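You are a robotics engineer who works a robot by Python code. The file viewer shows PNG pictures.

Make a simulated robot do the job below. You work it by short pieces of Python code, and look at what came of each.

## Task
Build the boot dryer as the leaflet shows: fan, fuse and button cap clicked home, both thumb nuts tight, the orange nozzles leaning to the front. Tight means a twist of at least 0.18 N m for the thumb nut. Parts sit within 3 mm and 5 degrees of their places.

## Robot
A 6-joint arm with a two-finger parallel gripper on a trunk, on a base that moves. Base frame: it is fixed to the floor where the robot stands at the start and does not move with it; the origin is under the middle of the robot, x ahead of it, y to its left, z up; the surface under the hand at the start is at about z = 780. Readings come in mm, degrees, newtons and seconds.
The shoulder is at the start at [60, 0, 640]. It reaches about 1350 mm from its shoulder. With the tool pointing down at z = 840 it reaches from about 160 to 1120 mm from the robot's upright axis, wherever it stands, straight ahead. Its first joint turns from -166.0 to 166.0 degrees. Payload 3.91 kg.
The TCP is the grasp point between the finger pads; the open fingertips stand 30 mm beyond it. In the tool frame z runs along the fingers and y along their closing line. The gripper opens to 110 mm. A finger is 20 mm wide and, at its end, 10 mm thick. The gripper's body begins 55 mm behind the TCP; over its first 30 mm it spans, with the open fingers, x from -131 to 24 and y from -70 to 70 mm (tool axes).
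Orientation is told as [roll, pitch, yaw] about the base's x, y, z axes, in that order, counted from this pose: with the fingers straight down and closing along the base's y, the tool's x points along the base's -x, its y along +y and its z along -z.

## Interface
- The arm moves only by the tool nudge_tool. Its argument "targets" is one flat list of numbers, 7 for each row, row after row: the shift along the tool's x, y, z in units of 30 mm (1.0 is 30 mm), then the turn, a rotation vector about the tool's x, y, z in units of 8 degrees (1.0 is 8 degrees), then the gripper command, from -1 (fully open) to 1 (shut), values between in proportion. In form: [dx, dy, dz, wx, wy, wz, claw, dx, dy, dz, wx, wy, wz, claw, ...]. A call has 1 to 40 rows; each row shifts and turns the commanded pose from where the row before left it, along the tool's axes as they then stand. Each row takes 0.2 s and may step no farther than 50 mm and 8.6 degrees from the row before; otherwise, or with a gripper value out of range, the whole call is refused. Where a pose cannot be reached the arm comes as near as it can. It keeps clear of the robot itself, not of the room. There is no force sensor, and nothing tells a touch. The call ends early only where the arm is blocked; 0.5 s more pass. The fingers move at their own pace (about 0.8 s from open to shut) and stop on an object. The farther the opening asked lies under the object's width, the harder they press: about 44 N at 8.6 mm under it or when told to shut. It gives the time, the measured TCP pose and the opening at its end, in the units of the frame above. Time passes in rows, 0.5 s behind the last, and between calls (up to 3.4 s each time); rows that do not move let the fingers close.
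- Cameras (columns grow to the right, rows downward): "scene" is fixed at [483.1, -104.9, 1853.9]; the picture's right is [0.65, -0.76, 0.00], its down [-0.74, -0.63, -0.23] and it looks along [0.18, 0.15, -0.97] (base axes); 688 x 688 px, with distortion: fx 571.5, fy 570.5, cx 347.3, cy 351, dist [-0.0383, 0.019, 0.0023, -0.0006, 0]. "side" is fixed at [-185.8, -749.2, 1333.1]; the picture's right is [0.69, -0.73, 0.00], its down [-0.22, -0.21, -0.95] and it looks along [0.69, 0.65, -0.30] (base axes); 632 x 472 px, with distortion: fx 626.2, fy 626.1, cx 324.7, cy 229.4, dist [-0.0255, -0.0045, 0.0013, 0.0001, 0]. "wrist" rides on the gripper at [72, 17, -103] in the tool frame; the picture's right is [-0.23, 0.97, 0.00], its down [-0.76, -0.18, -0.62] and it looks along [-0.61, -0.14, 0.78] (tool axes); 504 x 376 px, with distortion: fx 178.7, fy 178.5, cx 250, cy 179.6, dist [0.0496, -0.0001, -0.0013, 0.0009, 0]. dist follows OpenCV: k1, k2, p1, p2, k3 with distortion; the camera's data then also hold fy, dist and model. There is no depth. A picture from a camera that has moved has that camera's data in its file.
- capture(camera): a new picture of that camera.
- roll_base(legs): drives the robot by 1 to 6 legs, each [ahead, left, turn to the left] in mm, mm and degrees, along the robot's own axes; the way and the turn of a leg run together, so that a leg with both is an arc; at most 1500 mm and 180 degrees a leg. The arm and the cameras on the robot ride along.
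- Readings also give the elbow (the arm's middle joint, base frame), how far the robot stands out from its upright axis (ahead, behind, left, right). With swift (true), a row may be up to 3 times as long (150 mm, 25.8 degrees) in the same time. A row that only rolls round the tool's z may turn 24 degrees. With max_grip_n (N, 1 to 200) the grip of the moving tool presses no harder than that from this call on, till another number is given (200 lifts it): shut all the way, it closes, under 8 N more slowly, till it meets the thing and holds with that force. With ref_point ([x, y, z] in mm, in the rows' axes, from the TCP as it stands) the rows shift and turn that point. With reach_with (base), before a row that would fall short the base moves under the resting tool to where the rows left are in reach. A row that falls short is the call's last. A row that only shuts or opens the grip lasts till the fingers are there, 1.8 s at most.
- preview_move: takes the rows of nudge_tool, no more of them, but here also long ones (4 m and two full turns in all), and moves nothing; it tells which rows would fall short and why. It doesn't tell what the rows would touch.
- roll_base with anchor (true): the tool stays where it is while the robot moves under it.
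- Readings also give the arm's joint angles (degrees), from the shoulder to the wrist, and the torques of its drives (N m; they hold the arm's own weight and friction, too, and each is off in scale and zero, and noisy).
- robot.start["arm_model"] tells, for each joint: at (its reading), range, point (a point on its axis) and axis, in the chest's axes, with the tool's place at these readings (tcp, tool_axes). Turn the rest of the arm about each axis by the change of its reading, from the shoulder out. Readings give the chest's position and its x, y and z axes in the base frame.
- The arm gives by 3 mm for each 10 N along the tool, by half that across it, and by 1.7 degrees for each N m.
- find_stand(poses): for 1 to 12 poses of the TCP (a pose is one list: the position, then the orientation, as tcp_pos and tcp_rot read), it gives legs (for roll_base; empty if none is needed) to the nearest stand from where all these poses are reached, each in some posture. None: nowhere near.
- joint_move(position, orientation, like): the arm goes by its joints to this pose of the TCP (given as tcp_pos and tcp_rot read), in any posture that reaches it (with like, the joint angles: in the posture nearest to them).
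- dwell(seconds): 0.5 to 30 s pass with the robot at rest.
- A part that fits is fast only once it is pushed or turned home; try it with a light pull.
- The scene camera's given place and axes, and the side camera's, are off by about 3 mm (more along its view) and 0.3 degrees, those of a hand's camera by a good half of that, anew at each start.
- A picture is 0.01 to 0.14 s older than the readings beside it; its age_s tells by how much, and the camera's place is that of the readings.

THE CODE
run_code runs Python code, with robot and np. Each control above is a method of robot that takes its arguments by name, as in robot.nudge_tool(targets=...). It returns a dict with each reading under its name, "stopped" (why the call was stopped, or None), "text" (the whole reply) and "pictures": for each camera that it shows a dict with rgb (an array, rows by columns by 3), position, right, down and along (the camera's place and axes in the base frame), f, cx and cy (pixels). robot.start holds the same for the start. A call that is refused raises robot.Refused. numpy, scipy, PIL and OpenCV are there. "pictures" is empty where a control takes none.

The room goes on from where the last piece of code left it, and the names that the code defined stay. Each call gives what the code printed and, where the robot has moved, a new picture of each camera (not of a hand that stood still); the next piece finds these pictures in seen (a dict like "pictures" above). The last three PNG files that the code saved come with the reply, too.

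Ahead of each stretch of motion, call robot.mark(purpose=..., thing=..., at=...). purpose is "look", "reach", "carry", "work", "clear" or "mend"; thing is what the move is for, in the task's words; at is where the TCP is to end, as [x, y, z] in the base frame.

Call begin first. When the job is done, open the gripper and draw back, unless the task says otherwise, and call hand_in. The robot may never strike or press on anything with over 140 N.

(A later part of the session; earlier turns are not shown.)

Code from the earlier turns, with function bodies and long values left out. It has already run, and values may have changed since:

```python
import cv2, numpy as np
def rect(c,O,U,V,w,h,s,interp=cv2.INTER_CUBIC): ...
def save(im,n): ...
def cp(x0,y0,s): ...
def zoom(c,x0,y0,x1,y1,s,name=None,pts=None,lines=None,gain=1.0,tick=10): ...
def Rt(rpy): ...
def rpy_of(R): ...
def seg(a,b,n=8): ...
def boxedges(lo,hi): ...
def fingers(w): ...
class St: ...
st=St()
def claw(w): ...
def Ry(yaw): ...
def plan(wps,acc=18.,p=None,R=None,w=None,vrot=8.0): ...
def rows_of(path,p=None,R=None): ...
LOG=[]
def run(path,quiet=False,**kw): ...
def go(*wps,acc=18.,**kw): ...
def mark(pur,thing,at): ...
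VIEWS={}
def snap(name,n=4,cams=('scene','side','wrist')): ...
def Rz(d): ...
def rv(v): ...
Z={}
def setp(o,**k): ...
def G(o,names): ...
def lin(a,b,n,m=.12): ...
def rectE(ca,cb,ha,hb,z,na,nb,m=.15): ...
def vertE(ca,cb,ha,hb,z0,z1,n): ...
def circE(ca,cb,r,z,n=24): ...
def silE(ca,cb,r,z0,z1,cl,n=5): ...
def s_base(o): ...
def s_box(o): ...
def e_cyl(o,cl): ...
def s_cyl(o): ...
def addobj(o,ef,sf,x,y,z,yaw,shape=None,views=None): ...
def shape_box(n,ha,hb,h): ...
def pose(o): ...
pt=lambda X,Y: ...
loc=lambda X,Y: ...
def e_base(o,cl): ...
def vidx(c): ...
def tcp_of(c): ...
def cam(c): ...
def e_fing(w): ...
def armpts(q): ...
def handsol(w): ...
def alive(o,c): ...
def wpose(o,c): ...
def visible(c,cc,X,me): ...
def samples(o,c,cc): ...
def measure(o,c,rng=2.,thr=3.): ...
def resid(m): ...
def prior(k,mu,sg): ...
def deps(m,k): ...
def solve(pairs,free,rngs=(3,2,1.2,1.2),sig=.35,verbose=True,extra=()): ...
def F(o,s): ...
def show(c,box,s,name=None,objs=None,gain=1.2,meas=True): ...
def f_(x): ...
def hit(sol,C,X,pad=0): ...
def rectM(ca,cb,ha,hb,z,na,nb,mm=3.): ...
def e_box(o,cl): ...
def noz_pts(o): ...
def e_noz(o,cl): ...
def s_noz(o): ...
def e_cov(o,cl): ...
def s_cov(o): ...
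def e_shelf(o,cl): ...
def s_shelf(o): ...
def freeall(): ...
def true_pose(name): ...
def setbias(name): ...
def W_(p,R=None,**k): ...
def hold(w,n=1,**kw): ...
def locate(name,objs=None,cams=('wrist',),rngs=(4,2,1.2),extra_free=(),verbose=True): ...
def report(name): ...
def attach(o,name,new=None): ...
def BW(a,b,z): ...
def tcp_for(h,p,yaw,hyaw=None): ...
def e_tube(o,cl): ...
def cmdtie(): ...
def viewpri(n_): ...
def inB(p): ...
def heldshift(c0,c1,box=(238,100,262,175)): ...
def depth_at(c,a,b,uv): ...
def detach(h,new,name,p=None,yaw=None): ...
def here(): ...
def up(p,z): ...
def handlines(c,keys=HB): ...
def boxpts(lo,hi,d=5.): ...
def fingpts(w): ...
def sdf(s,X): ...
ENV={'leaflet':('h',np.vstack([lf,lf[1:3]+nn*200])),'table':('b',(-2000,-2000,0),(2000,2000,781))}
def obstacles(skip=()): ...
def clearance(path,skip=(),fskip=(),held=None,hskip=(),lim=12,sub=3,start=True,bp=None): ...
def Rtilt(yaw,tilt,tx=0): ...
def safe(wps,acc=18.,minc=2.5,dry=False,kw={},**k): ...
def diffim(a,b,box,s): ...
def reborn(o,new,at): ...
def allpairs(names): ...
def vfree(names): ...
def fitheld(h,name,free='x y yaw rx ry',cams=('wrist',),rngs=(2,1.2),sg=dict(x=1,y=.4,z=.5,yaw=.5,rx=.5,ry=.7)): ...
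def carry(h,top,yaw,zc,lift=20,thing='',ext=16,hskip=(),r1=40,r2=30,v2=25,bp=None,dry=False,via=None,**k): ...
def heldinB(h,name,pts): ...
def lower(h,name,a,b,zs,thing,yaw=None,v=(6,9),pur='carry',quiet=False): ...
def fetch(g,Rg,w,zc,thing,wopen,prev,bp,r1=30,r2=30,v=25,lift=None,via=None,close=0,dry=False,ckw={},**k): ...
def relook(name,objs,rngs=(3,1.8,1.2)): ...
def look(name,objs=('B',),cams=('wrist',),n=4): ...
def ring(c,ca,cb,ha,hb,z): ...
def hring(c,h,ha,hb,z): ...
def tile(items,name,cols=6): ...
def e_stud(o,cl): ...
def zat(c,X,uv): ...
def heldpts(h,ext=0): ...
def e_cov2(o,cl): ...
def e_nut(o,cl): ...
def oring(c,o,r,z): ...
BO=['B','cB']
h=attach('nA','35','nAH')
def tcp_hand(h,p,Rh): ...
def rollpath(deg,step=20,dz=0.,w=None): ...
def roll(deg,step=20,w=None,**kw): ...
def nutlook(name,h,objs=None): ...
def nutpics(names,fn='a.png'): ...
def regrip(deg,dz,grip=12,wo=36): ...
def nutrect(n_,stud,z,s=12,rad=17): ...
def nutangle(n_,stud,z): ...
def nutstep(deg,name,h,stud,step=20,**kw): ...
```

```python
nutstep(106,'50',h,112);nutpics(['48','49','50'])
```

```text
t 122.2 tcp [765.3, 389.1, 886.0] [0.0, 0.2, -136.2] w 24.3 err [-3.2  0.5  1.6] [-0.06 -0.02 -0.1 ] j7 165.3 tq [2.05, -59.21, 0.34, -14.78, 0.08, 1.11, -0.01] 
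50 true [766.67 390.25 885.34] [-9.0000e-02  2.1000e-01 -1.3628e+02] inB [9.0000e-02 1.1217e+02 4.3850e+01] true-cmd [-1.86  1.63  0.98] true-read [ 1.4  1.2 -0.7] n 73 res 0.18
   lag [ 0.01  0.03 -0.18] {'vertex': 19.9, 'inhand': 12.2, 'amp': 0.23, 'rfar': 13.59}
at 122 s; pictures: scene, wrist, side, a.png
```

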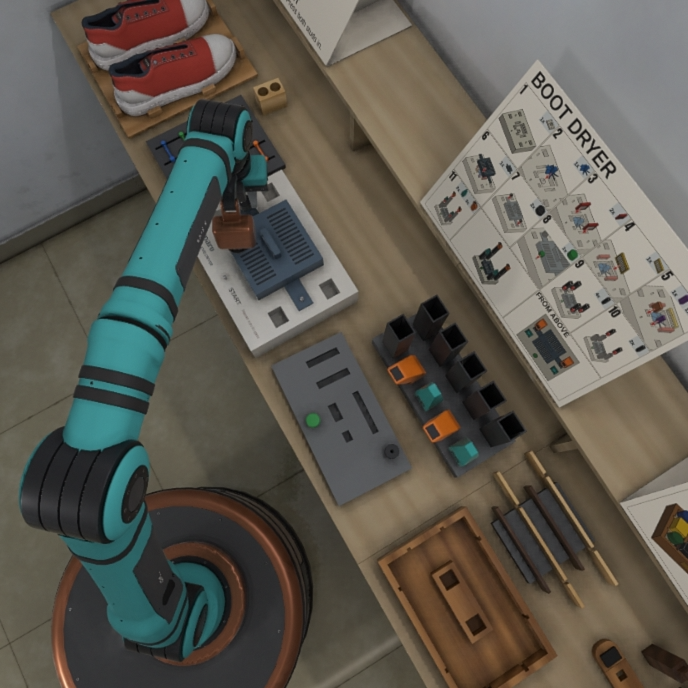

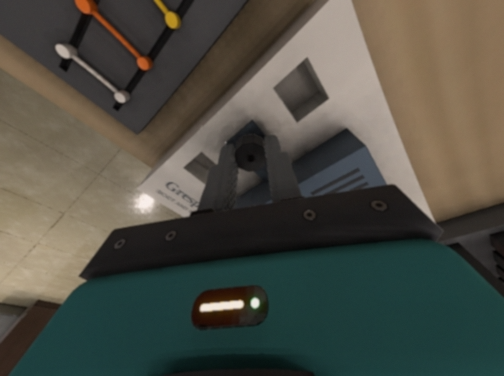

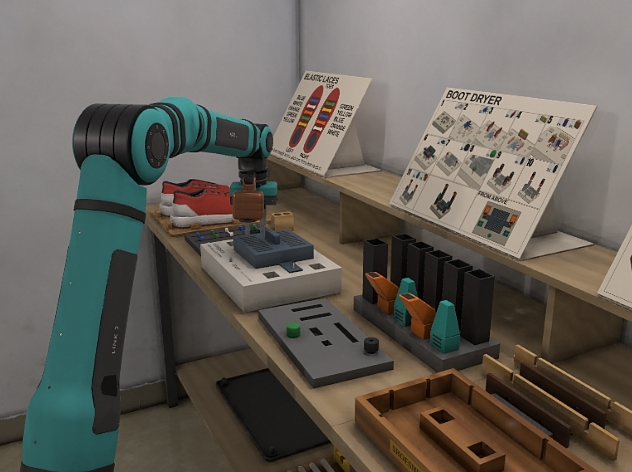

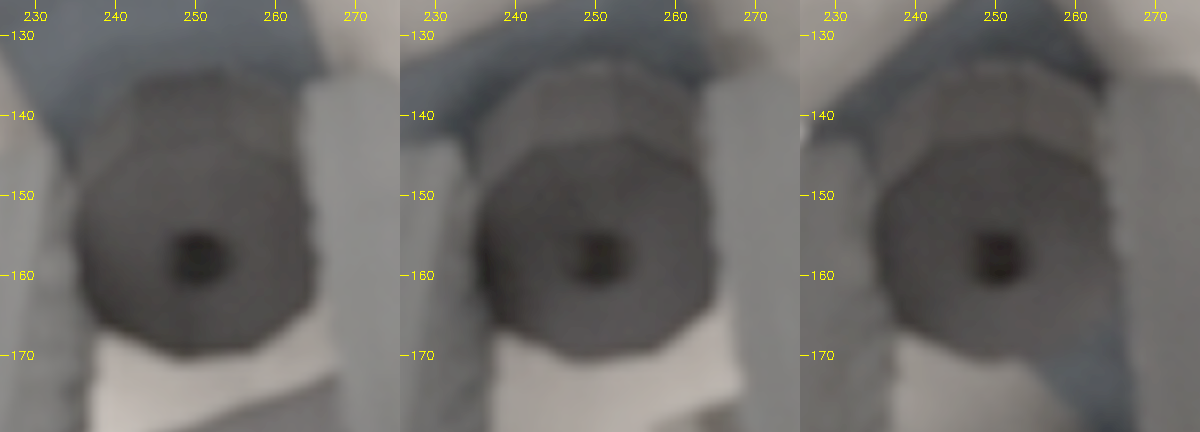

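```python
def regrip(deg,dz,grip=16,wo=36):
    run([(st.p+[0,0,dz],st.R.copy(),wo)],quiet=True)
    roll(-deg,23.5);hold(0,2,max_grip_n=grip)
mark('work','thumb nut',here())
regrip(326,-1.2)
c=look('51',BO);print(nutangle('51',112,26.))
nutstep(90,'52',h,112);nutpics(['50','51','52'])
```

```text
t 126.4 tcp [766.2, 389.5, 885.3] [-0.1, 0.2, -169.8] w 35.7 err [-2.3  0.9  2.1] [-0.07 -0.06  0.3 ] j7 -161.3 tq [0.81, -56.54, 0.33, -14.5, 0.19, 0.03, 0.06] 
t 127.9 rows 2 tcp [766.6, 390.9, 884.5] [-0.1, -0.1, -170.0] w 25.7 err [-1.9  2.3  1.3] [-0.12  0.24  0.1 ] tq [4.38, -57.46, 0.32, -15.22, -0.2, 0.78, 0.01] 
51 true [767.07 390.34 884.07] [ 5.0000e-02  0.0000e+00 -1.6998e+02] inB [  0.44 112.38  42.57] true-cmd [-1.46  1.72  0.91] true-read [ 0.5 -0.6 -0.4] n 64 res 0.13
{'vertex': np.float64(21.0), 'inhand': np.float64(11.0), 'amp': np.float64(0.21), 'rfar': np.float64(12.8)}
t 129.7 tcp [766.7, 390.7, 884.2] [0.1, -0.2, 99.8] w 25.6 err [-1.8  2.1  1. ] [-0.02  0.25 -0.1 ] j7 -71.1 tq [1.78, -58.76, 0.77, -15.08, 0.15, 0.63, -0.06] 
52 true [766.82 389.3  884.03] [ 0.14 -0.24 99.9 ] inB [  0.55 111.32  42.54] true-cmd [-1.71  0.68  0.87] true-read [ 0.1 -1.4 -0.2] n 74 res 0.12
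   lag [ 0.01  0.3  -0.  ] {'vertex': 1.2, 'inhand': 9.3, 'amp': 0.24, 'rfar': 14.06}
at 130 s; pictures: scene, wrist, side, a.png
```

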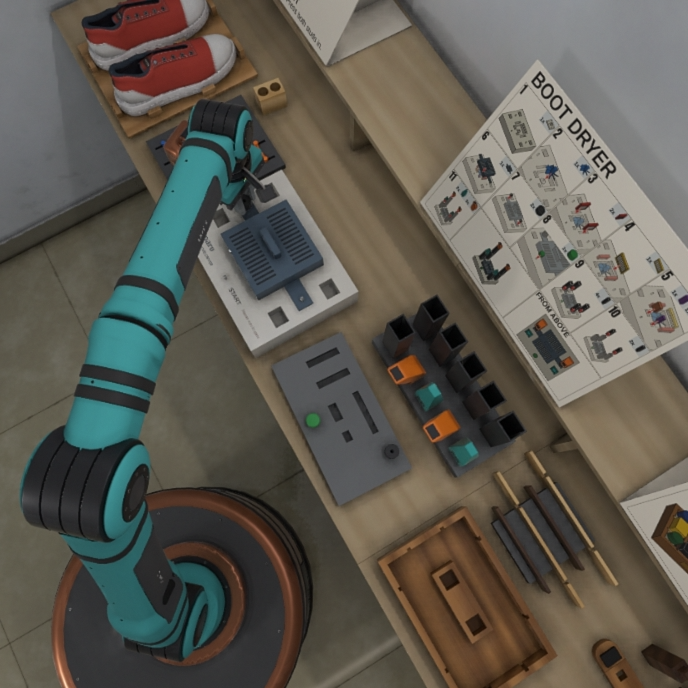

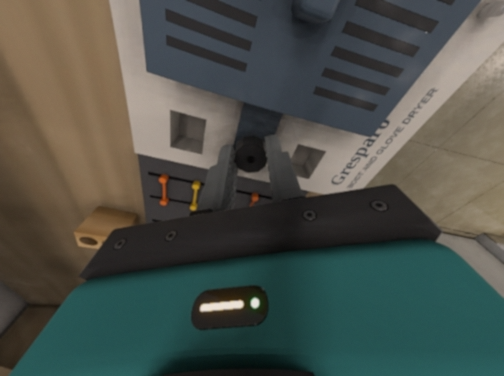

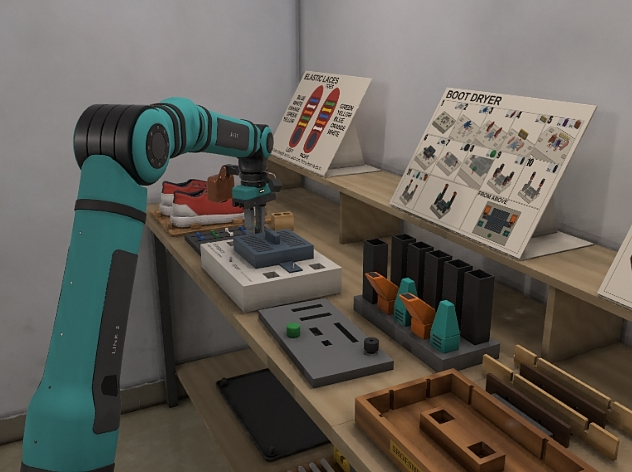

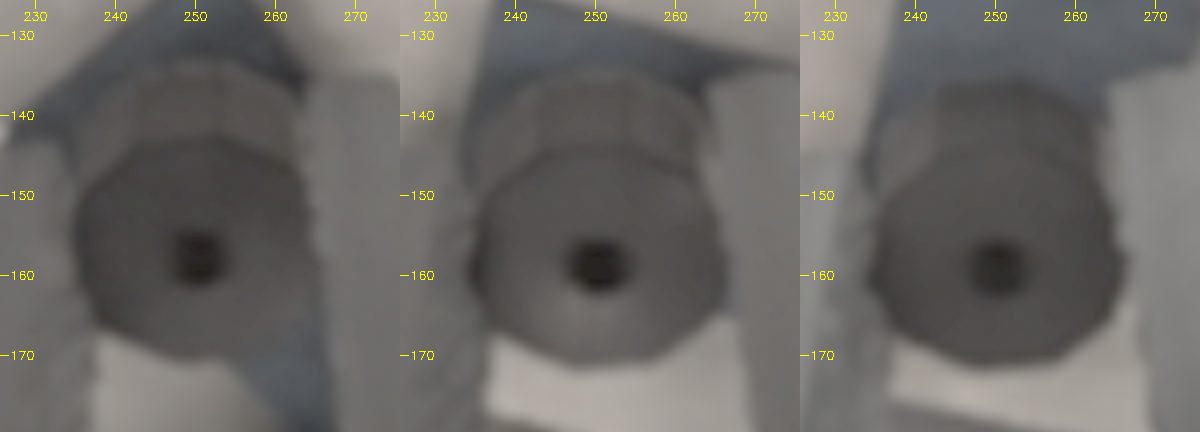

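```python
nutstep(126,'53',h,112);nutpics(['51','52','53'])
```

```text
t 131.9 tcp [766.6, 390.9, 884.7] [0.1, 0.1, -25.9] w 25.5 err [-1.9  2.3  1.5] [-0.07  0.17  0.2 ] j7 54.7 tq [3.21, -58.92, -0.56, -15.66, -0.13, 0.37, 0.37] 
53 true [766.48 390.24 884.21] [  0.11   0.16 -25.64] inB [-9.0000e-02  1.1209e+02  4.2720e+01] true-cmd [-2.06  1.61  1.05] true-read [-0.1 -0.7 -0.5] n 76 res 0.19
   lag [-0.03  0.22  0.46] {'vertex': 15.9, 'inhand': 5.6, 'amp': 0.25, 'rfar': 13.87}
at 132 s; pictures: scene, wrist, side, a.png
```

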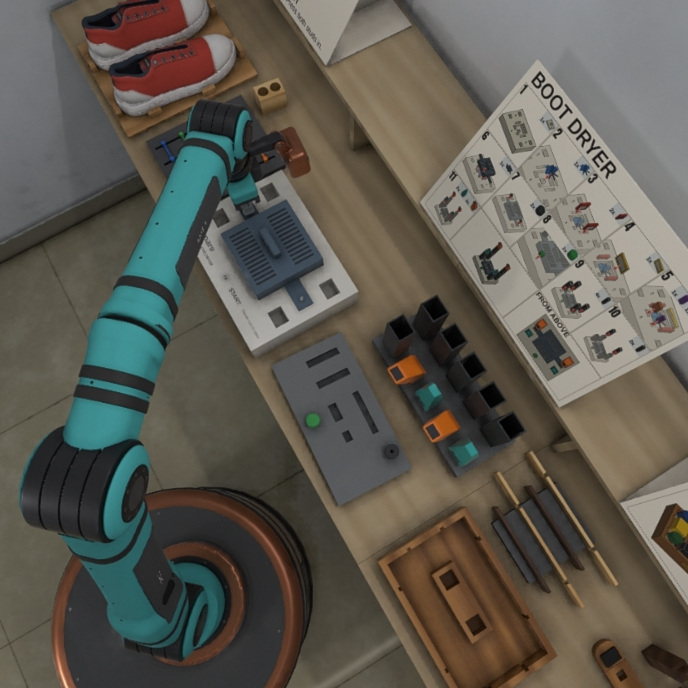

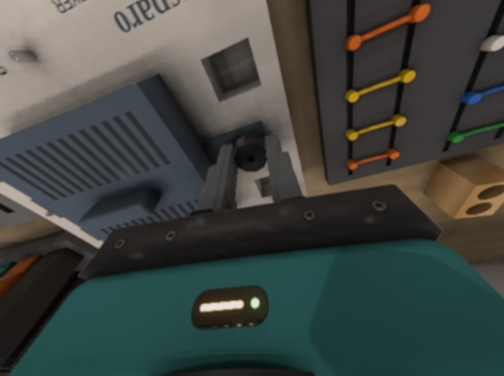

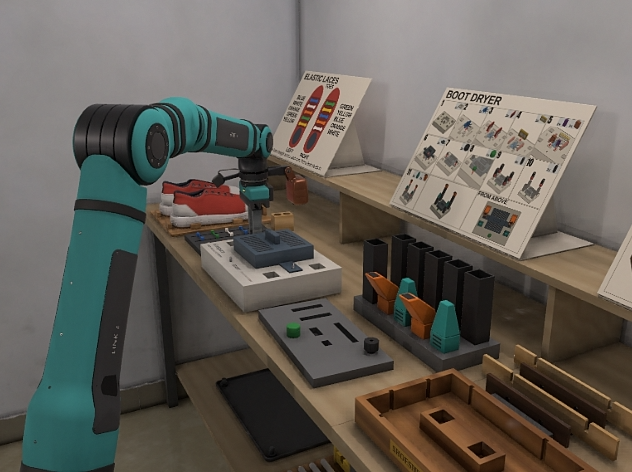

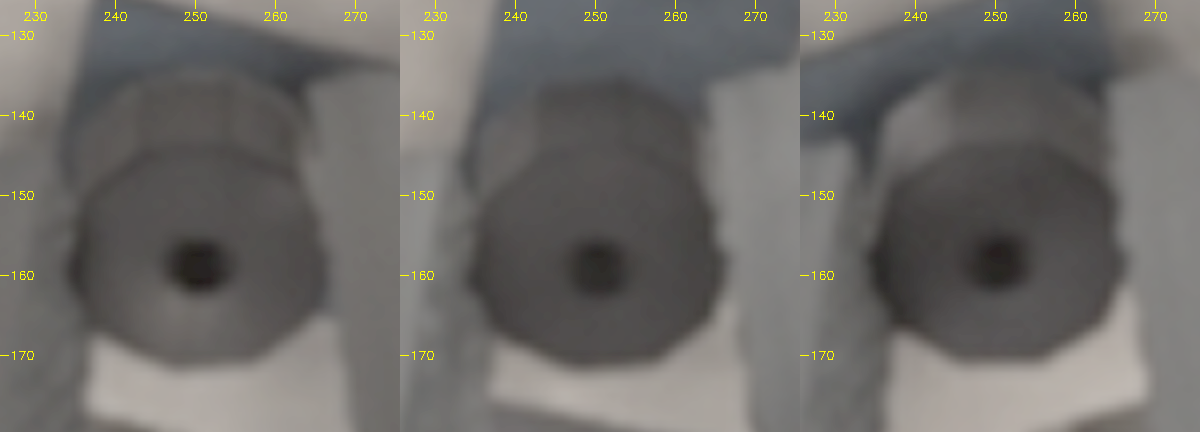

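```python
nutstep(15,'54',h,112,step=8);nutpics(['52','53','54'])
print([ (x[2]['joint torques'][6]) for x in LOG[-25:]])
```

```text
t 133.0 tcp [766.9, 390.6, 884.8] [0.4, 0.0, -41.1] w 25.9 err [-1.6  2.   1.6] [ 0.1  -0.14 -0.  ] j7 69.8 tq [1.73, -60.09, -0.29, -14.66, -0.03, 0.56, 0.26] 
54 true [766.68 389.89 884.39] [  0.23   0.27 -40.91] inB [  0.22 111.83  42.89] true-cmd [-1.85  1.27  1.22] true-read [-0.2 -0.7 -0.4] n 77 res 0.20
   lag [0.15 0.17 0.19] {'vertex': 13.8, 'inhand': 18.7, 'amp': 0.17, 'rfar': 13.85}
[0.02, 0.13, 0.0, 0.28, 0.15, 0.0, 0.02, 0.11, 0.1, 0.25, 0.02, 0.34, -0.03, -0.01, 0.06, 0.11, 0.1, 0.0, 0.03, 0.0, -0.01, 0.17, 0.18, 0.02, 0.01]
at 133 s; pictures: scene, wrist, side, a.png
```

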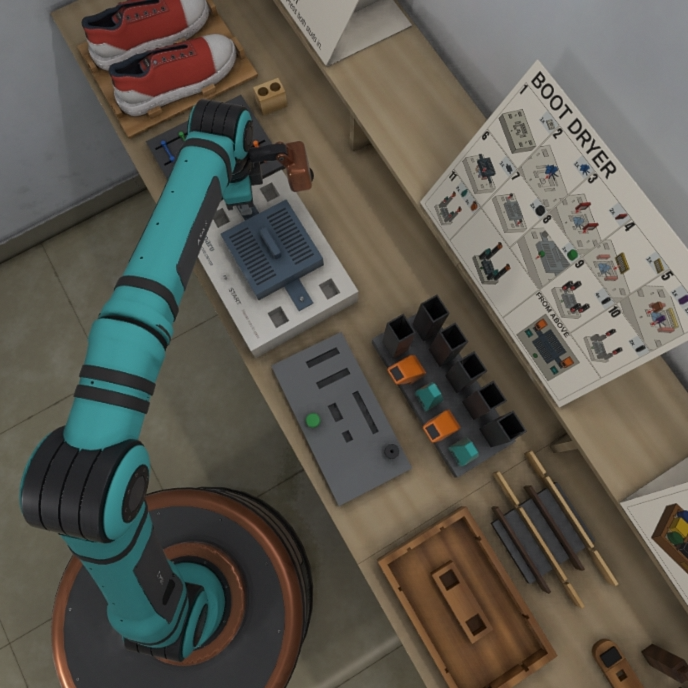

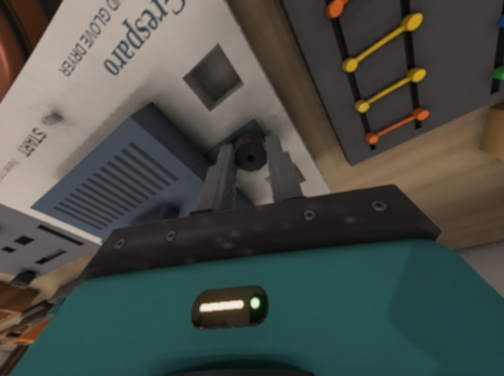

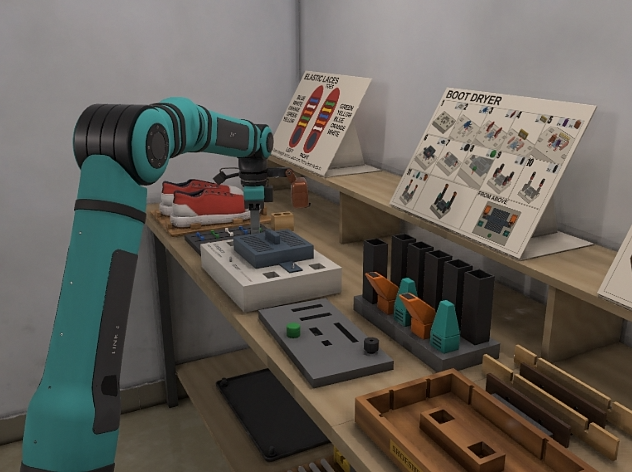

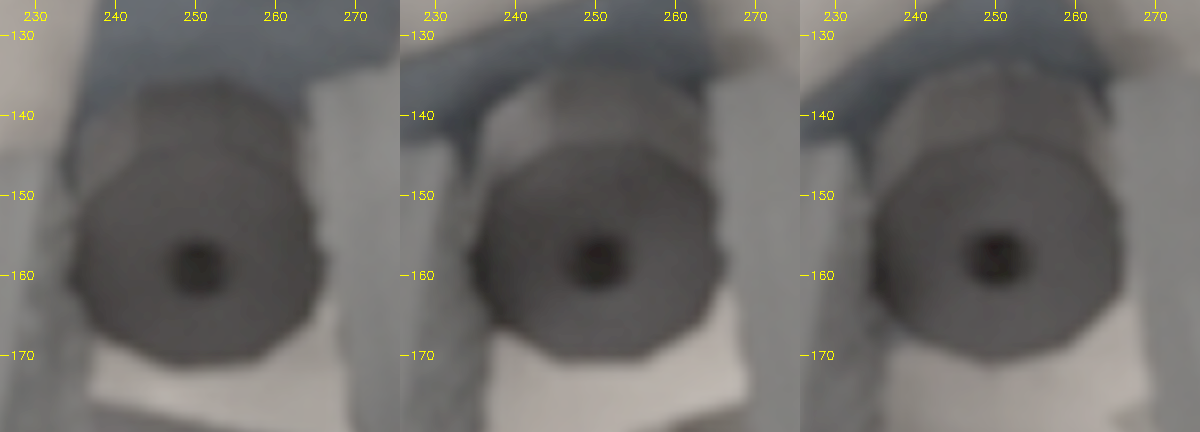

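```python
hold(0,max_grip_n=30)
nutstep(22,'55',h,112,step=8);nutpics(['53','54','55'])
```

```text
t 133.5 rows 1 tcp [766.9, 390.6, 884.8] [0.4, 0.0, -41.1] w 26.0 err [-1.6  2.   1.6] [ 0.1  -0.14 -0.  ] tq [0.92, -59.44, 0.21, -14.56, -0.07, 1.24, 0.06] 
t 135.0 tcp [766.6, 389.5, 885.1] [-0.1, 0.0, -62.8] w 24.4 err [-1.9  0.9  1.9] [-0.25  0.21  0.3 ] j7 91.7 tq [3.56, -59.56, 0.52, -14.95, -0.42, 0.87, 0.32] 
55 true [766.33 391.04 884.85] [  0.07   0.17 -62.7 ] inB [ -0.49 112.8   43.35] true-cmd [-2.21  2.42  1.68] true-read [-0.3  1.5 -0.3] n 86 res 0.13
   lag [-0.02  0.13  0.4 ] {'vertex': 15.2, 'inhand': 5.9, 'amp': 0.19, 'rfar': 13.82}
at 135 s; pictures: scene, wrist, side, a.png
```

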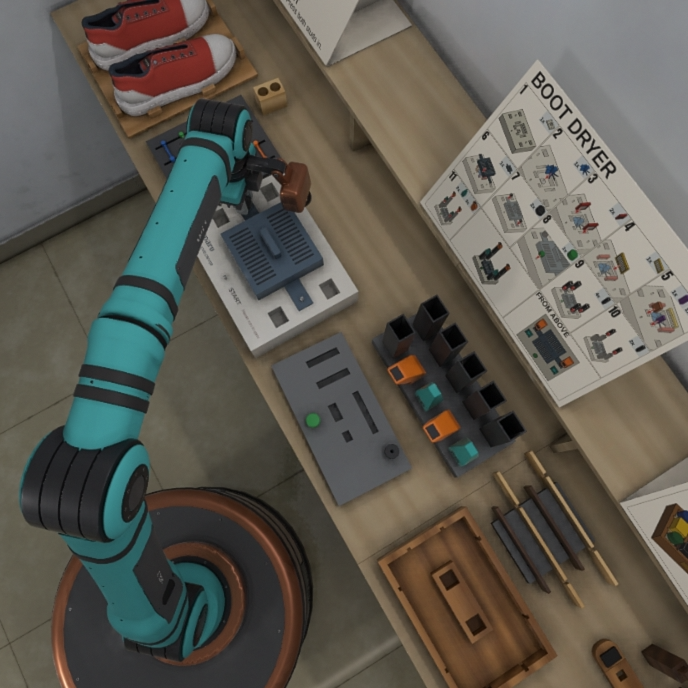

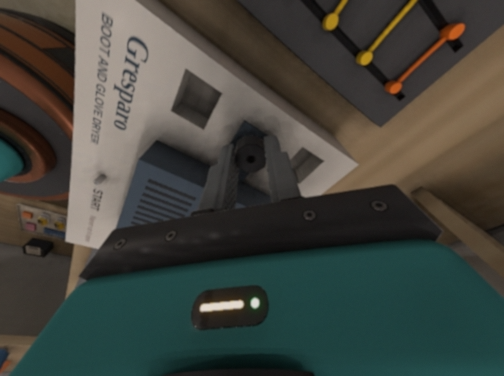

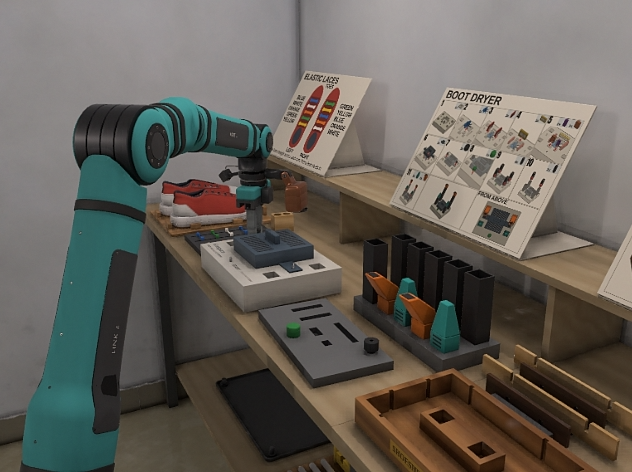

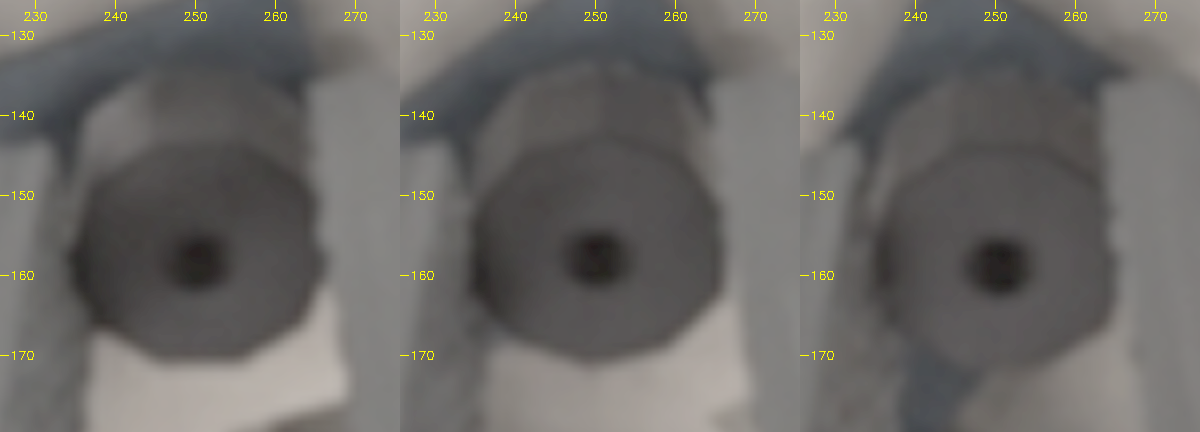

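```python
nutstep(4,'56',h,112,step=8)
```

```text
t 135.7 tcp [766.6, 389.4, 885.1] [0.0, 0.1, -66.5] w 24.4 err [-1.9  0.8  1.9] [-0.11  0.16  0.6 ] j7 95.2 tq [4.81, -58.37, 0.67, -15.48, -0.57, 0.38, 0.38] 
56 true [766.4  390.91 884.88] [  0.18   0.33 -66.2 ] inB [ -0.38 112.7   43.39] true-cmd [-2.13  2.29  1.72] true-read [-0.2  1.5 -0.2] n 84 res 0.13
   lag [0.17 0.08 0.9 ] {'vertex': 7.2, 'inhand': 1.3, 'amp': 0.2, 'rfar': 13.78}
at 136 s; pictures: scene, wrist, side
```

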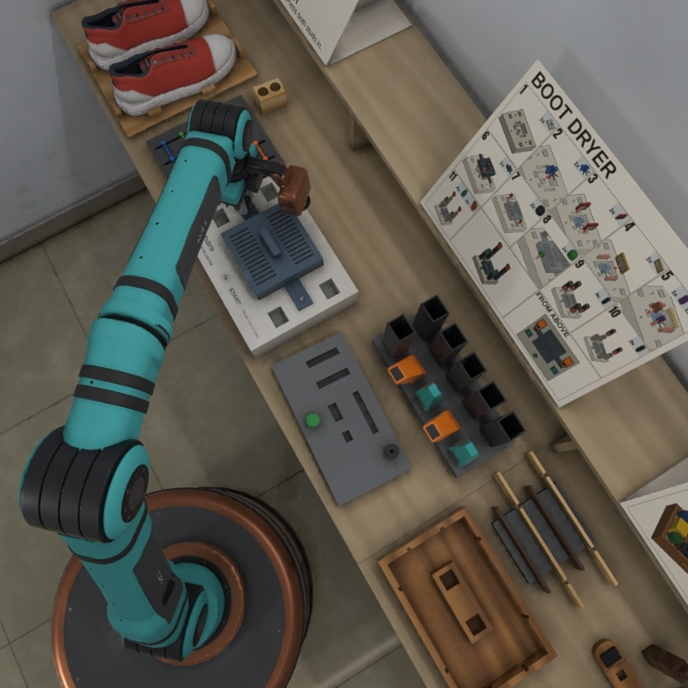

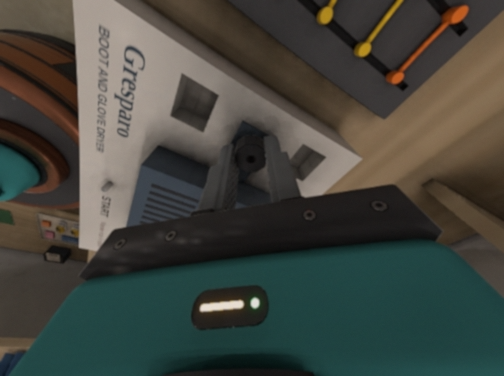

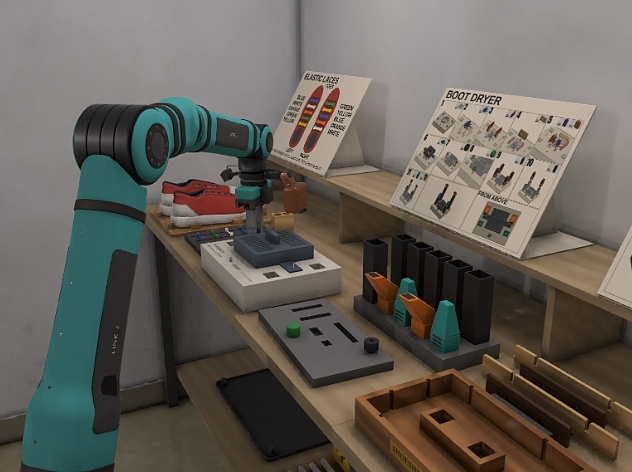

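```python
import inspect
print({o:(G(o,'x y z yaw')) for o in ['nB','cap','nAH','sL','sR','pin']})
print(pose('nAH'))
print(ENV)
print(rpy_of(st.R))
a=robot.capture(camera='scene')['pictures']['scene']['rgb'];b=robot.capture(camera='side')['pictures']['side']['rgb']
save(cv2.resize(a[100:560,180:640],None,fx=2,fy=2,interpolation=cv2.INTER_CUBIC),'a.png');save(cv2.resize(b,None,fx=2,fy=2,interpolation=cv2.INTER_CUBIC),'b.png')
for k in VIEWS:
    if k.endswith('wrist') and k.split('.')[0].isdigit() and 34<=int(k.split('.')[0])<=40:
        c=VIEWS[k];p,R=tcp_of(c);print(k,p.round(1),rpy_of(R).round(1),(p-c['pc']).round(2),c['w'],c['q'])
```

```text
{'nB': [np.float64(588.0859751765447), np.float64(-128.46535364005732), np.float64(819.7560811021675), 12.8], 'cap': [np.float64(537.9447255169634), np.float64(17.99400337866805), np.float64(816.8916925262769), 0.0], 'nAH': [np.float64(0.3472904855626292), np.float64(-0.0697936329602571), np.float64(-17.92957647950006), -162.1004547097596], 'sL': [np.float64(766.460978221297), np.float64(390.046233703875), 857.0639063305568, 0.0], 'sR': [np.float64(693.3515441935227), np.float64(178.370527679514), 857.0639063305568, 0.0], 'pin': [np.float64(631.7158255716447), np.float64(318.4745793777716), 851.0639063305568, 0.0]}
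(array([  0.34729049,  -0.06979363, -17.92957648]), array([[-0.95159684,  0.30734907,  0.        ],
       [-0.30734907, -0.95159684,  0.        ],
       [ 0.        ,  0.        ,  1.        ]]))
{'leaflet': ('h', array([[1079.8       ,   58.4       , 1213.        ],
       [ 940.8       ,  107.9       ,  952.9       ],
       [ 802.4       , -288.8       ,  954.9       ],
       [ 941.4       , -338.3       , 1215.        ],
       [1130.40927872,   44.2735792 ,  952.9       ],
       [ 992.00927872, -352.4264208 ,  954.9       ]])), 'table': ('b', (-2000, -2000, 0), (2000, 2000, 780.3))}
[  0.18848733   0.13737751 -67.09977417]
34.wrist [717.8 288.3 910.2] [  0.2  18.5 160.9] [-2.19  1.14  4.4 ] 59.0 [-27.5, 8.1, 0.0, 98.6, -15.4, 61.0, -127.3]
35.wrist [572.9 106.1 837.4] [ 1.000e-01 -1.000e-01  1.746e+02] [-2.2   0.95  2.64] 24.5 [-11.7, -3.8, 0.0, 118.9, -0.1, 64.9, -162.9]
36.wrist [768.  391.4 902.4] [   0.3    0.  -170. ] [-1.38  1.9   0.82] 24.5 [-29.0, 21.3, 0.0, 80.2, -0.1, 78.4, -161.1]
37.wrist [766.6 389.7 891.9] [-3.0e-01  1.0e-01 -1.7e+02] [-1.63  1.44  1.15] 24.5 [-28.8, 21.0, 0.0, 81.7, 0.5, 76.8, -161.4]
38.wrist [766.8 390.2 888.1] [-1.000e-01  2.000e-01 -1.699e+02] [-1.77  1.61  4.3 ] 24.5 [-28.9, 21.2, 0.0, 81.9, 0.1, 76.4, -161.2]
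39.wrist [766.6 389.6 888.2] [-0.  -0.1 70.4] [-1.92  0.99  4.4 ] 24.5 [-29.0, 21.3, 0.0, 81.8, 0.0, 76.6, -41.1]
40.wrist [766.5 390.1 887.1] [  0.1   0.1 -39.5] [-2.05  1.47  3.32] 24.5 [-28.9, 21.2, 0.0, 81.9, 0.0, 76.4, 68.8]
at 136 s; pictures: a.png, b.png
```

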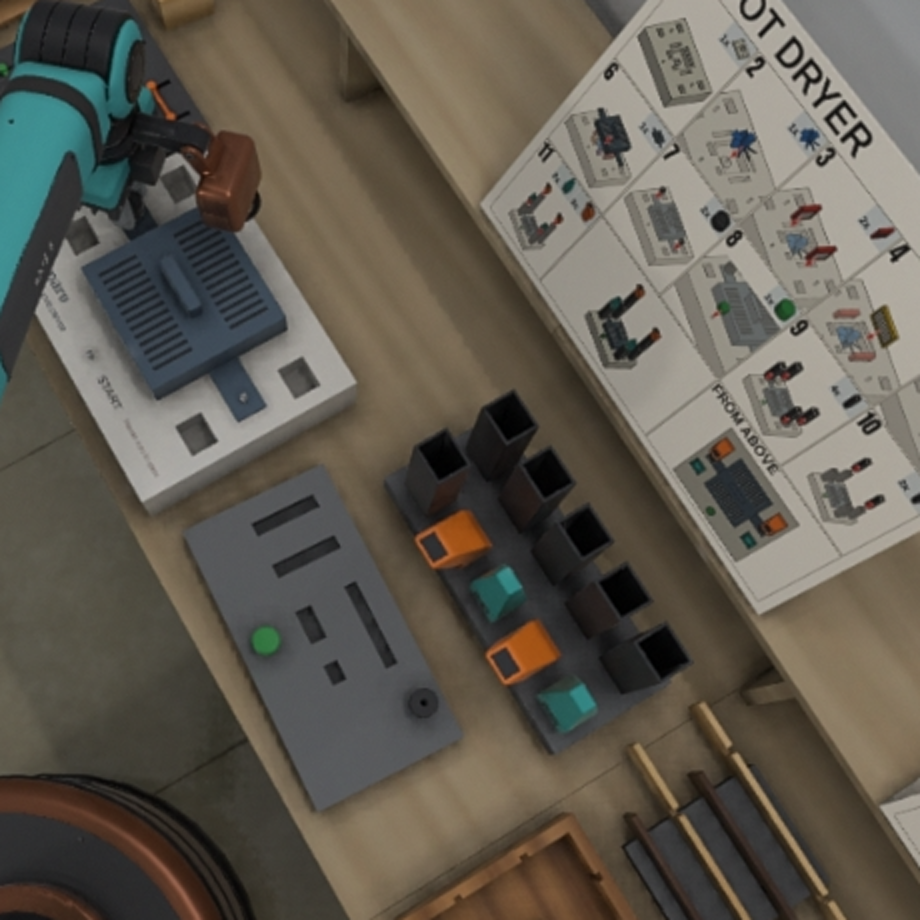

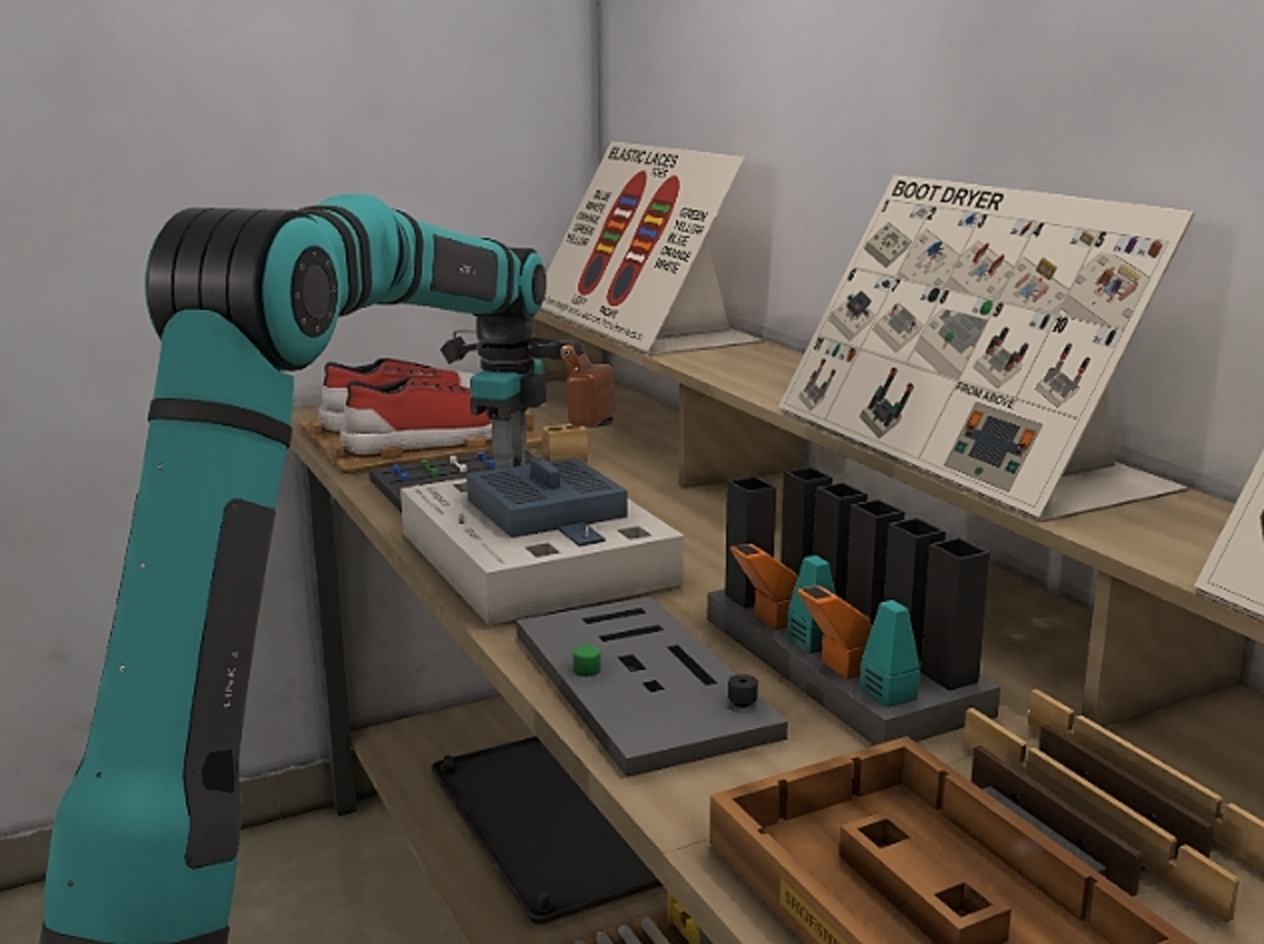

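```python
detach('nAH','nL','56',p=BW(0,112,25.5))
setbias('56')
st.bR=rv((-.1,.1,0))
g=np.array([588.1,-128.45,819.76+17])
clearance.w=0
kw=dict(fskip=('nL','nB','sL','B'))
path=fetch(g,Ry(102.8),40,950,'second thumb nut',36,'left thumb nut',(-1.8,1.3,2.5),r1=25,r2=50,dry=True,**kw)
pv=robot.preview_move(targets=rows_of(path[:40]));print(pv['text'][:600])
```

```text
bias [-2.13  2.29  1.72] [0.17 0.08 0.9 ]
clear {('body', 'o1'): (0.7, 28), ('fing', 'T1'): (8.9, 28), ('fing', 'o1'): (11.0, 27)} 29
every row is in reach
at 136 s; pictures: scene, wrist, side
```

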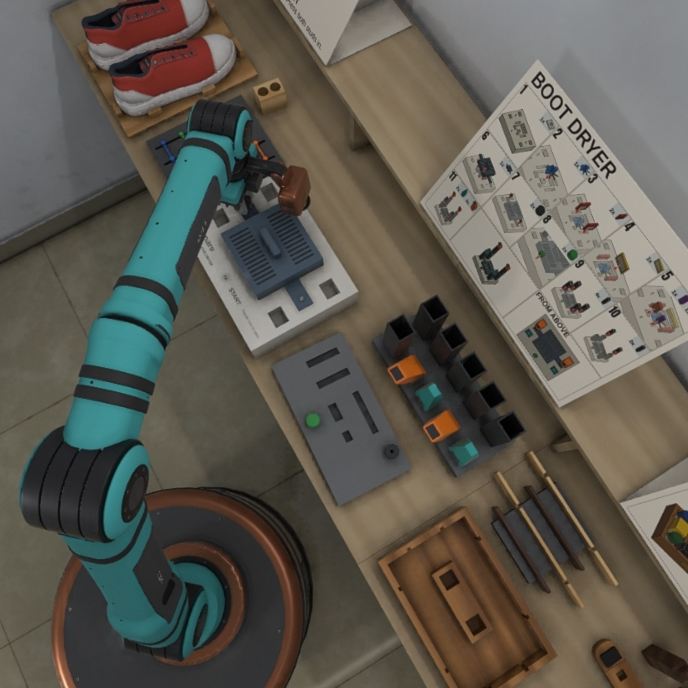

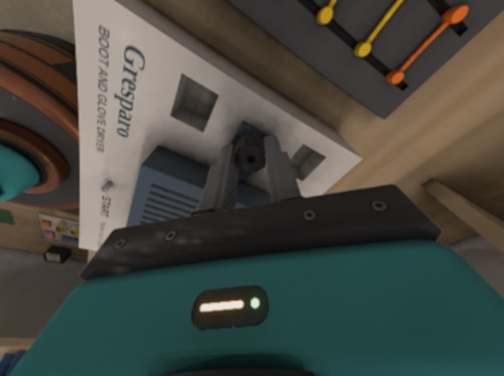

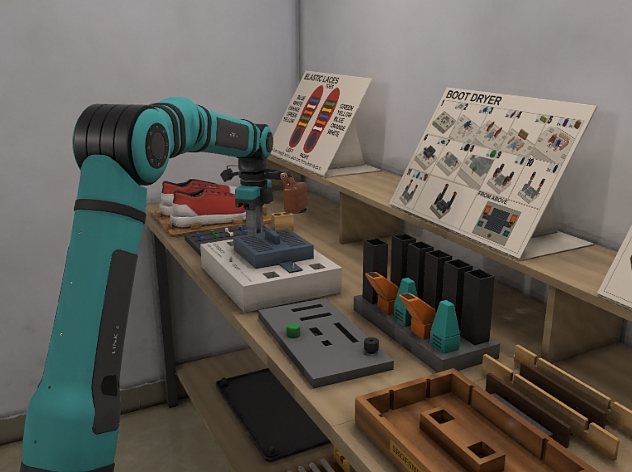

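```python
p=here();mid=up((p+g)/2,950)
for yw in(138.8,66.8):
    path=fetch(g,Ry(yw),40,950,'second thumb nut',36,'left thumb nut',(-1.8,1.3,2.5),r1=25,r2=50,via=[(mid,Ry((yw-67)/2),0)],dry=True,**kw)
path=fetch(g,Ry(138.8),40,950,'second thumb nut',36,'left thumb nut',(-1.8,1.3,2.5),r1=25,r2=50,via=[(mid,Ry((138.8-67)/2),0)],dry=True,**kw)
for q,R,w in path:print(q.round(0),rpy_of(R).round(0),w)
print(robot.preview_move(targets=rows_of(path[:40]))['text'][:300])
```

```text
clear {('fing', 'T1'): (8.9, 33)} 34
clear {('body', 'o1'): (2.5, 24), ('brown', 'o2'): (7.0, 23), ('fing', 'T1'): (8.9, 24), ('fing', 'o1'): (11.5, 23)} 25
clear {('fing', 'T1'): (8.9, 33)} 34
[769. 389. 892.] [  0.   0. -67.] 36
[769. 389. 918.] [  0.   0. -67.] 36
[765. 379. 945.] [  0.   0. -64.] 40
[759. 362. 948.] [  0.   0. -56.] 40
[752. 342. 948.] [  0.   0. -48.] 40
[746. 322. 948.] [  0.   0. -41.] 40
[739. 302. 948.] [  0.   0. -33.] 40
[732. 283. 948.] [  0.  -0. -25.] 40
[725. 263. 948.] [  0.  -0. -17.] 40
[718. 243. 948.] [ 0. -0. -9.] 40
[711. 223. 948.] [ 0. -0. -1.] 40
[705. 204. 948.] [ 0. -0.  7.] 40
[698. 184. 948.] [ 0. -0. 14.] 40
[691. 164. 948.] [ 0. -0. 22.] 40
[684. 144. 948.] [ 0. -0. 30.] 40
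[677. 124. 948.] [ 0. -0. 38.] 40
[670. 105. 948.] [-0. -0. 46.] 40
[664.  85. 948.] [-0. -0. 54.] 40
[657.  65. 948.] [-0. -0. 62.] 40
[650.  45. 948.] [-0. -0. 70.] 40
[643.  25. 948.] [-0. -0. 77.] 40
[636.   5. 948.] [-0. -0. 85.] 40
[629. -15. 948.] [-0. -0. 93.] 40
[623. -34. 948.] [ -0.  -0. 101.] 40
[616. -54. 948.] [ -0.  -0. 109.] 40
[609. -74. 948.] [ -0.  -0. 117.] 40
[602. -93. 947.] [ -0.  -0. 125.] 40
[ 597. -109.  942.] [ -0.  -0. 132.] 40
[ 594. -118.  935.] [ -0.   0. 138.] 40
[ 591. -128.  915.] [ -0.   0. 139.] 40
[ 590. -130.  891.] [ -0.   0. 139.] 40
[ 590. -130.  866.] [ -0.   0. 139.] 40
[ 590. -130.  843.] [ -0.   0. 139.] 40
[ 590. -130.  834.] [ -0.   0. 139.] 40
every row is in reach
at 136 s; pictures: scene, wrist, side
```

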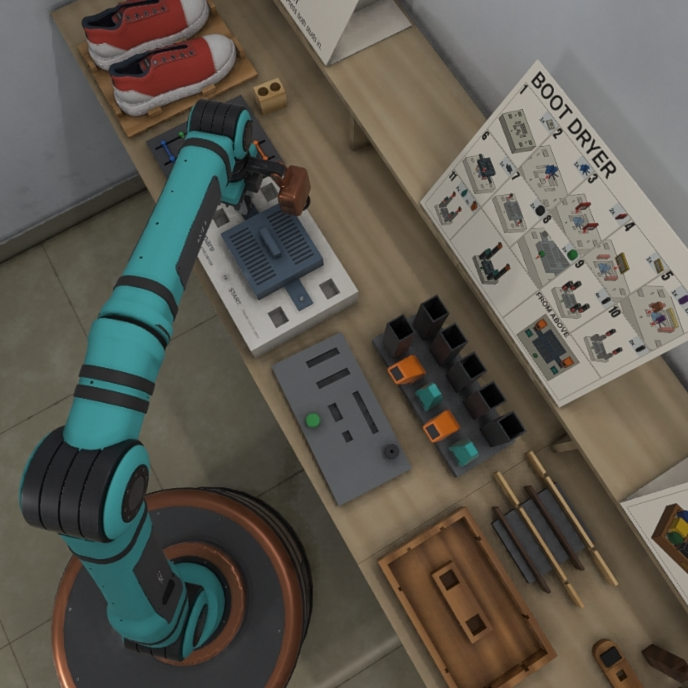

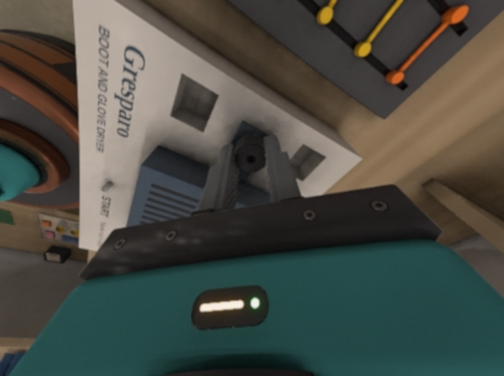

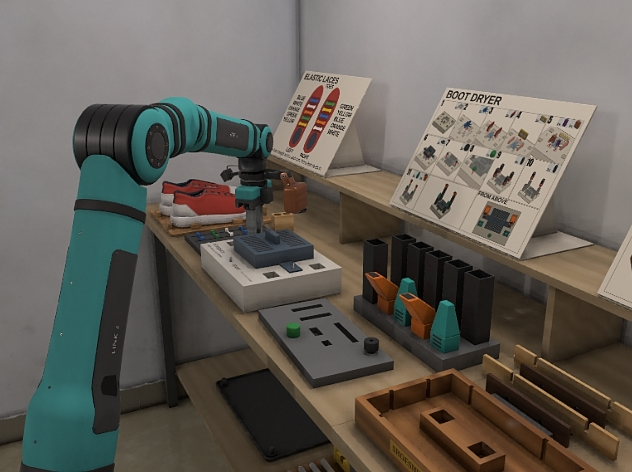

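```python
fetch(g,Ry(138.8),40,950,'second thumb nut',36,'left thumb nut',(-1.8,1.3,2.5),r1=25,r2=50,via=[(mid,Ry((138.8-67)/2),0)],close=None,**kw)
c=look('57',['T1','cap','nB','B'])
print(true_pose('57')[0]-g)
show(c,np.array([150,20,350,230]),5,'a.png');
```

```text
clear {('fing', 'T1'): (8.9, 33)} 34
t 144.5 rows 34 tcp [585.9, -130.0, 836.9] [0.0, 0.3, 138.7] w 40.2 err [-4.  -0.2  2.6] [-0.3  -0.13 -0.1 ] tq [1.1, -25.34, 0.53, -14.75, 0.15, -0.06, -0.01] 
57 true [ 586.72 -129.59  835.99] [ -0.18   0.17 138.86] inB [ 2.1000e-01 -4.3795e+02 -5.5100e+00] true-cmd [-3.18  0.16  1.73] true-read [ 0.8  0.4 -0.9] n 75 res 0.30
[-1.38341578 -1.14395846 -0.77098948]
at 145 s; pictures: scene, wrist, side, a.png
```

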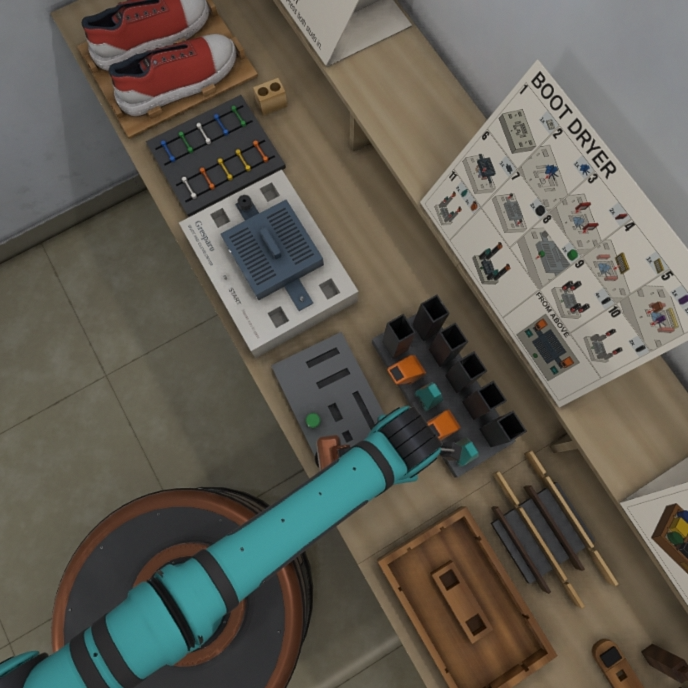

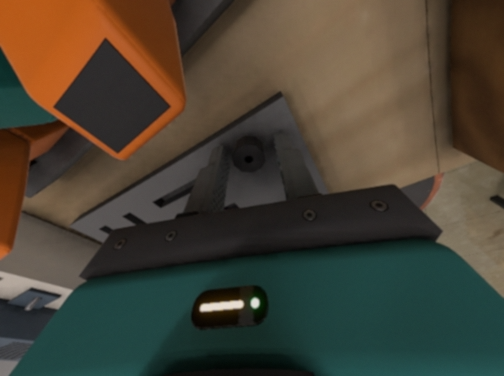

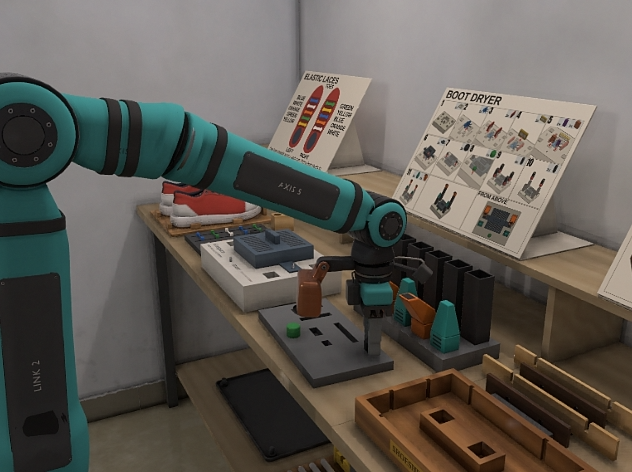

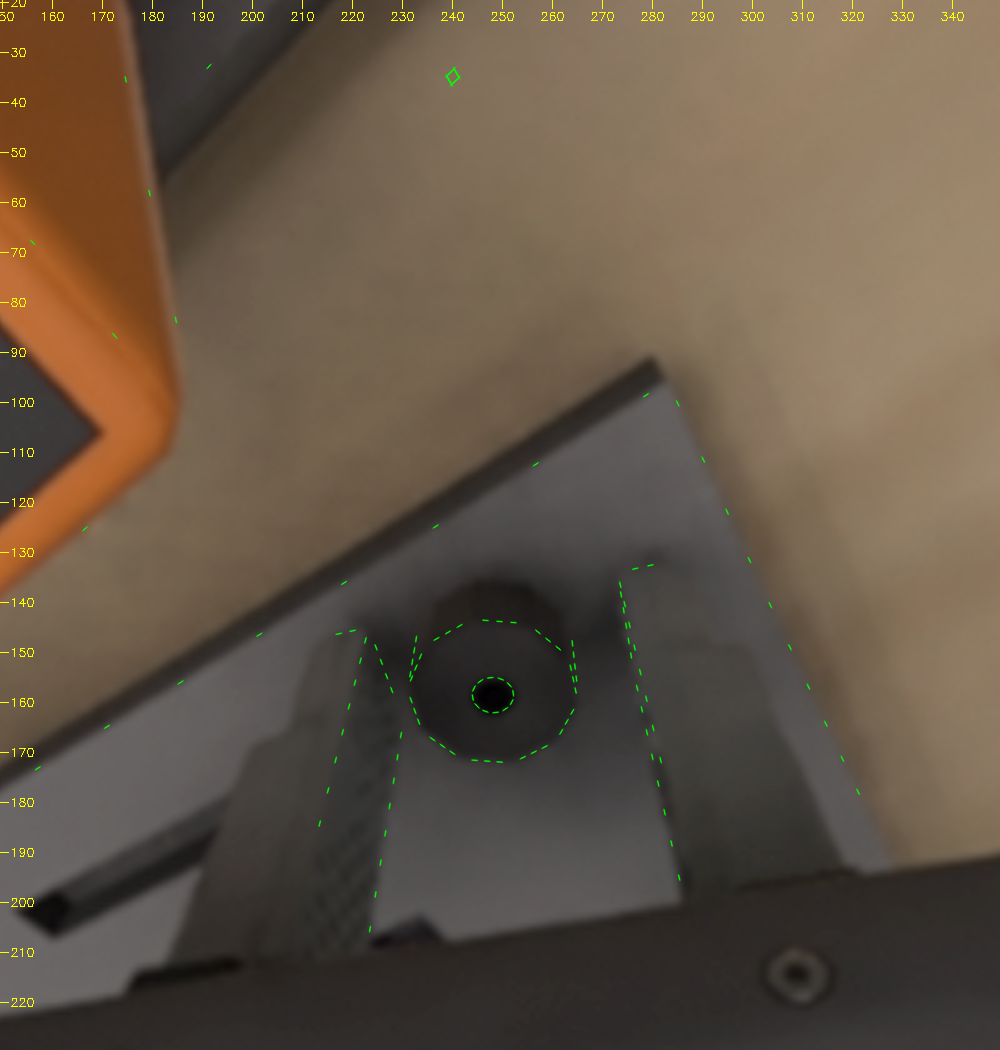

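```python
hold(0,2,max_grip_n=16)
c=look('58',['T1','cap','B'])
attach('nB','58','nBH');setp('nBH',y=0.);fitheld('nBH','58','x y z',sg=dict(x=1,y=.3,z=.3))
print(st.last['width'],pose('nBH')[0],st.last['joint angles'])
st.bp=np.array([-2.6,.3,1.8])
hy=rpy_of(true_pose('58')[1])[2];dy=Z['nBH.yaw']
path=carry('nBH',BW(0,-112,43),179+dy,925,thing='second thumb nut',ext=0,hskip=('T1',),bp=np.array([-1.6,.6,1.]),dry=True,fskip=('T1',))
print(len(path),rpy_of(path[-1][1]))
```

```text
t 146.5 rows 2 tcp [587.1, -129.6, 834.6] [0.1, -0.2, 138.8] w 25.8 err [-2.8  0.2  0.3] [-0.04  0.32  0.  ] tq [2.41, -25.36, 0.45, -14.45, 0.15, 0.02, 0.0] 
58 true [ 586.7  -128.89  835.51] [-2.0000e-02 -2.5000e-01  1.3881e+02] inB [-4.0000e-02 -4.3729e+02 -5.9800e+00] true-cmd [-3.2   0.86  1.25] true-read [-0.4  0.7  0.9] n 31 res 0.09
nBH in hand [ -0.83  -1.23 -15.76] -126.01 [-0.21 -0.13 -0.  ]
{'58.wrist': (26, 0.21)}
nBH x=-0.21(0.22) y=0.09(0.13) z=-15.80(0.29)
25.8 [ -0.21141131   0.09467651 -15.80175253] [13.8, -2.0, 0.0, 117.1, 0.0, 64.9, -152.6]
clear {('held', 'B'): (10.0, 12), ('fing', 'B'): (10.8, 12)}
13 [-1.17989899e-01 -1.50496603e-01  1.79000390e+02]
at 146 s; pictures: scene, wrist, side
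```

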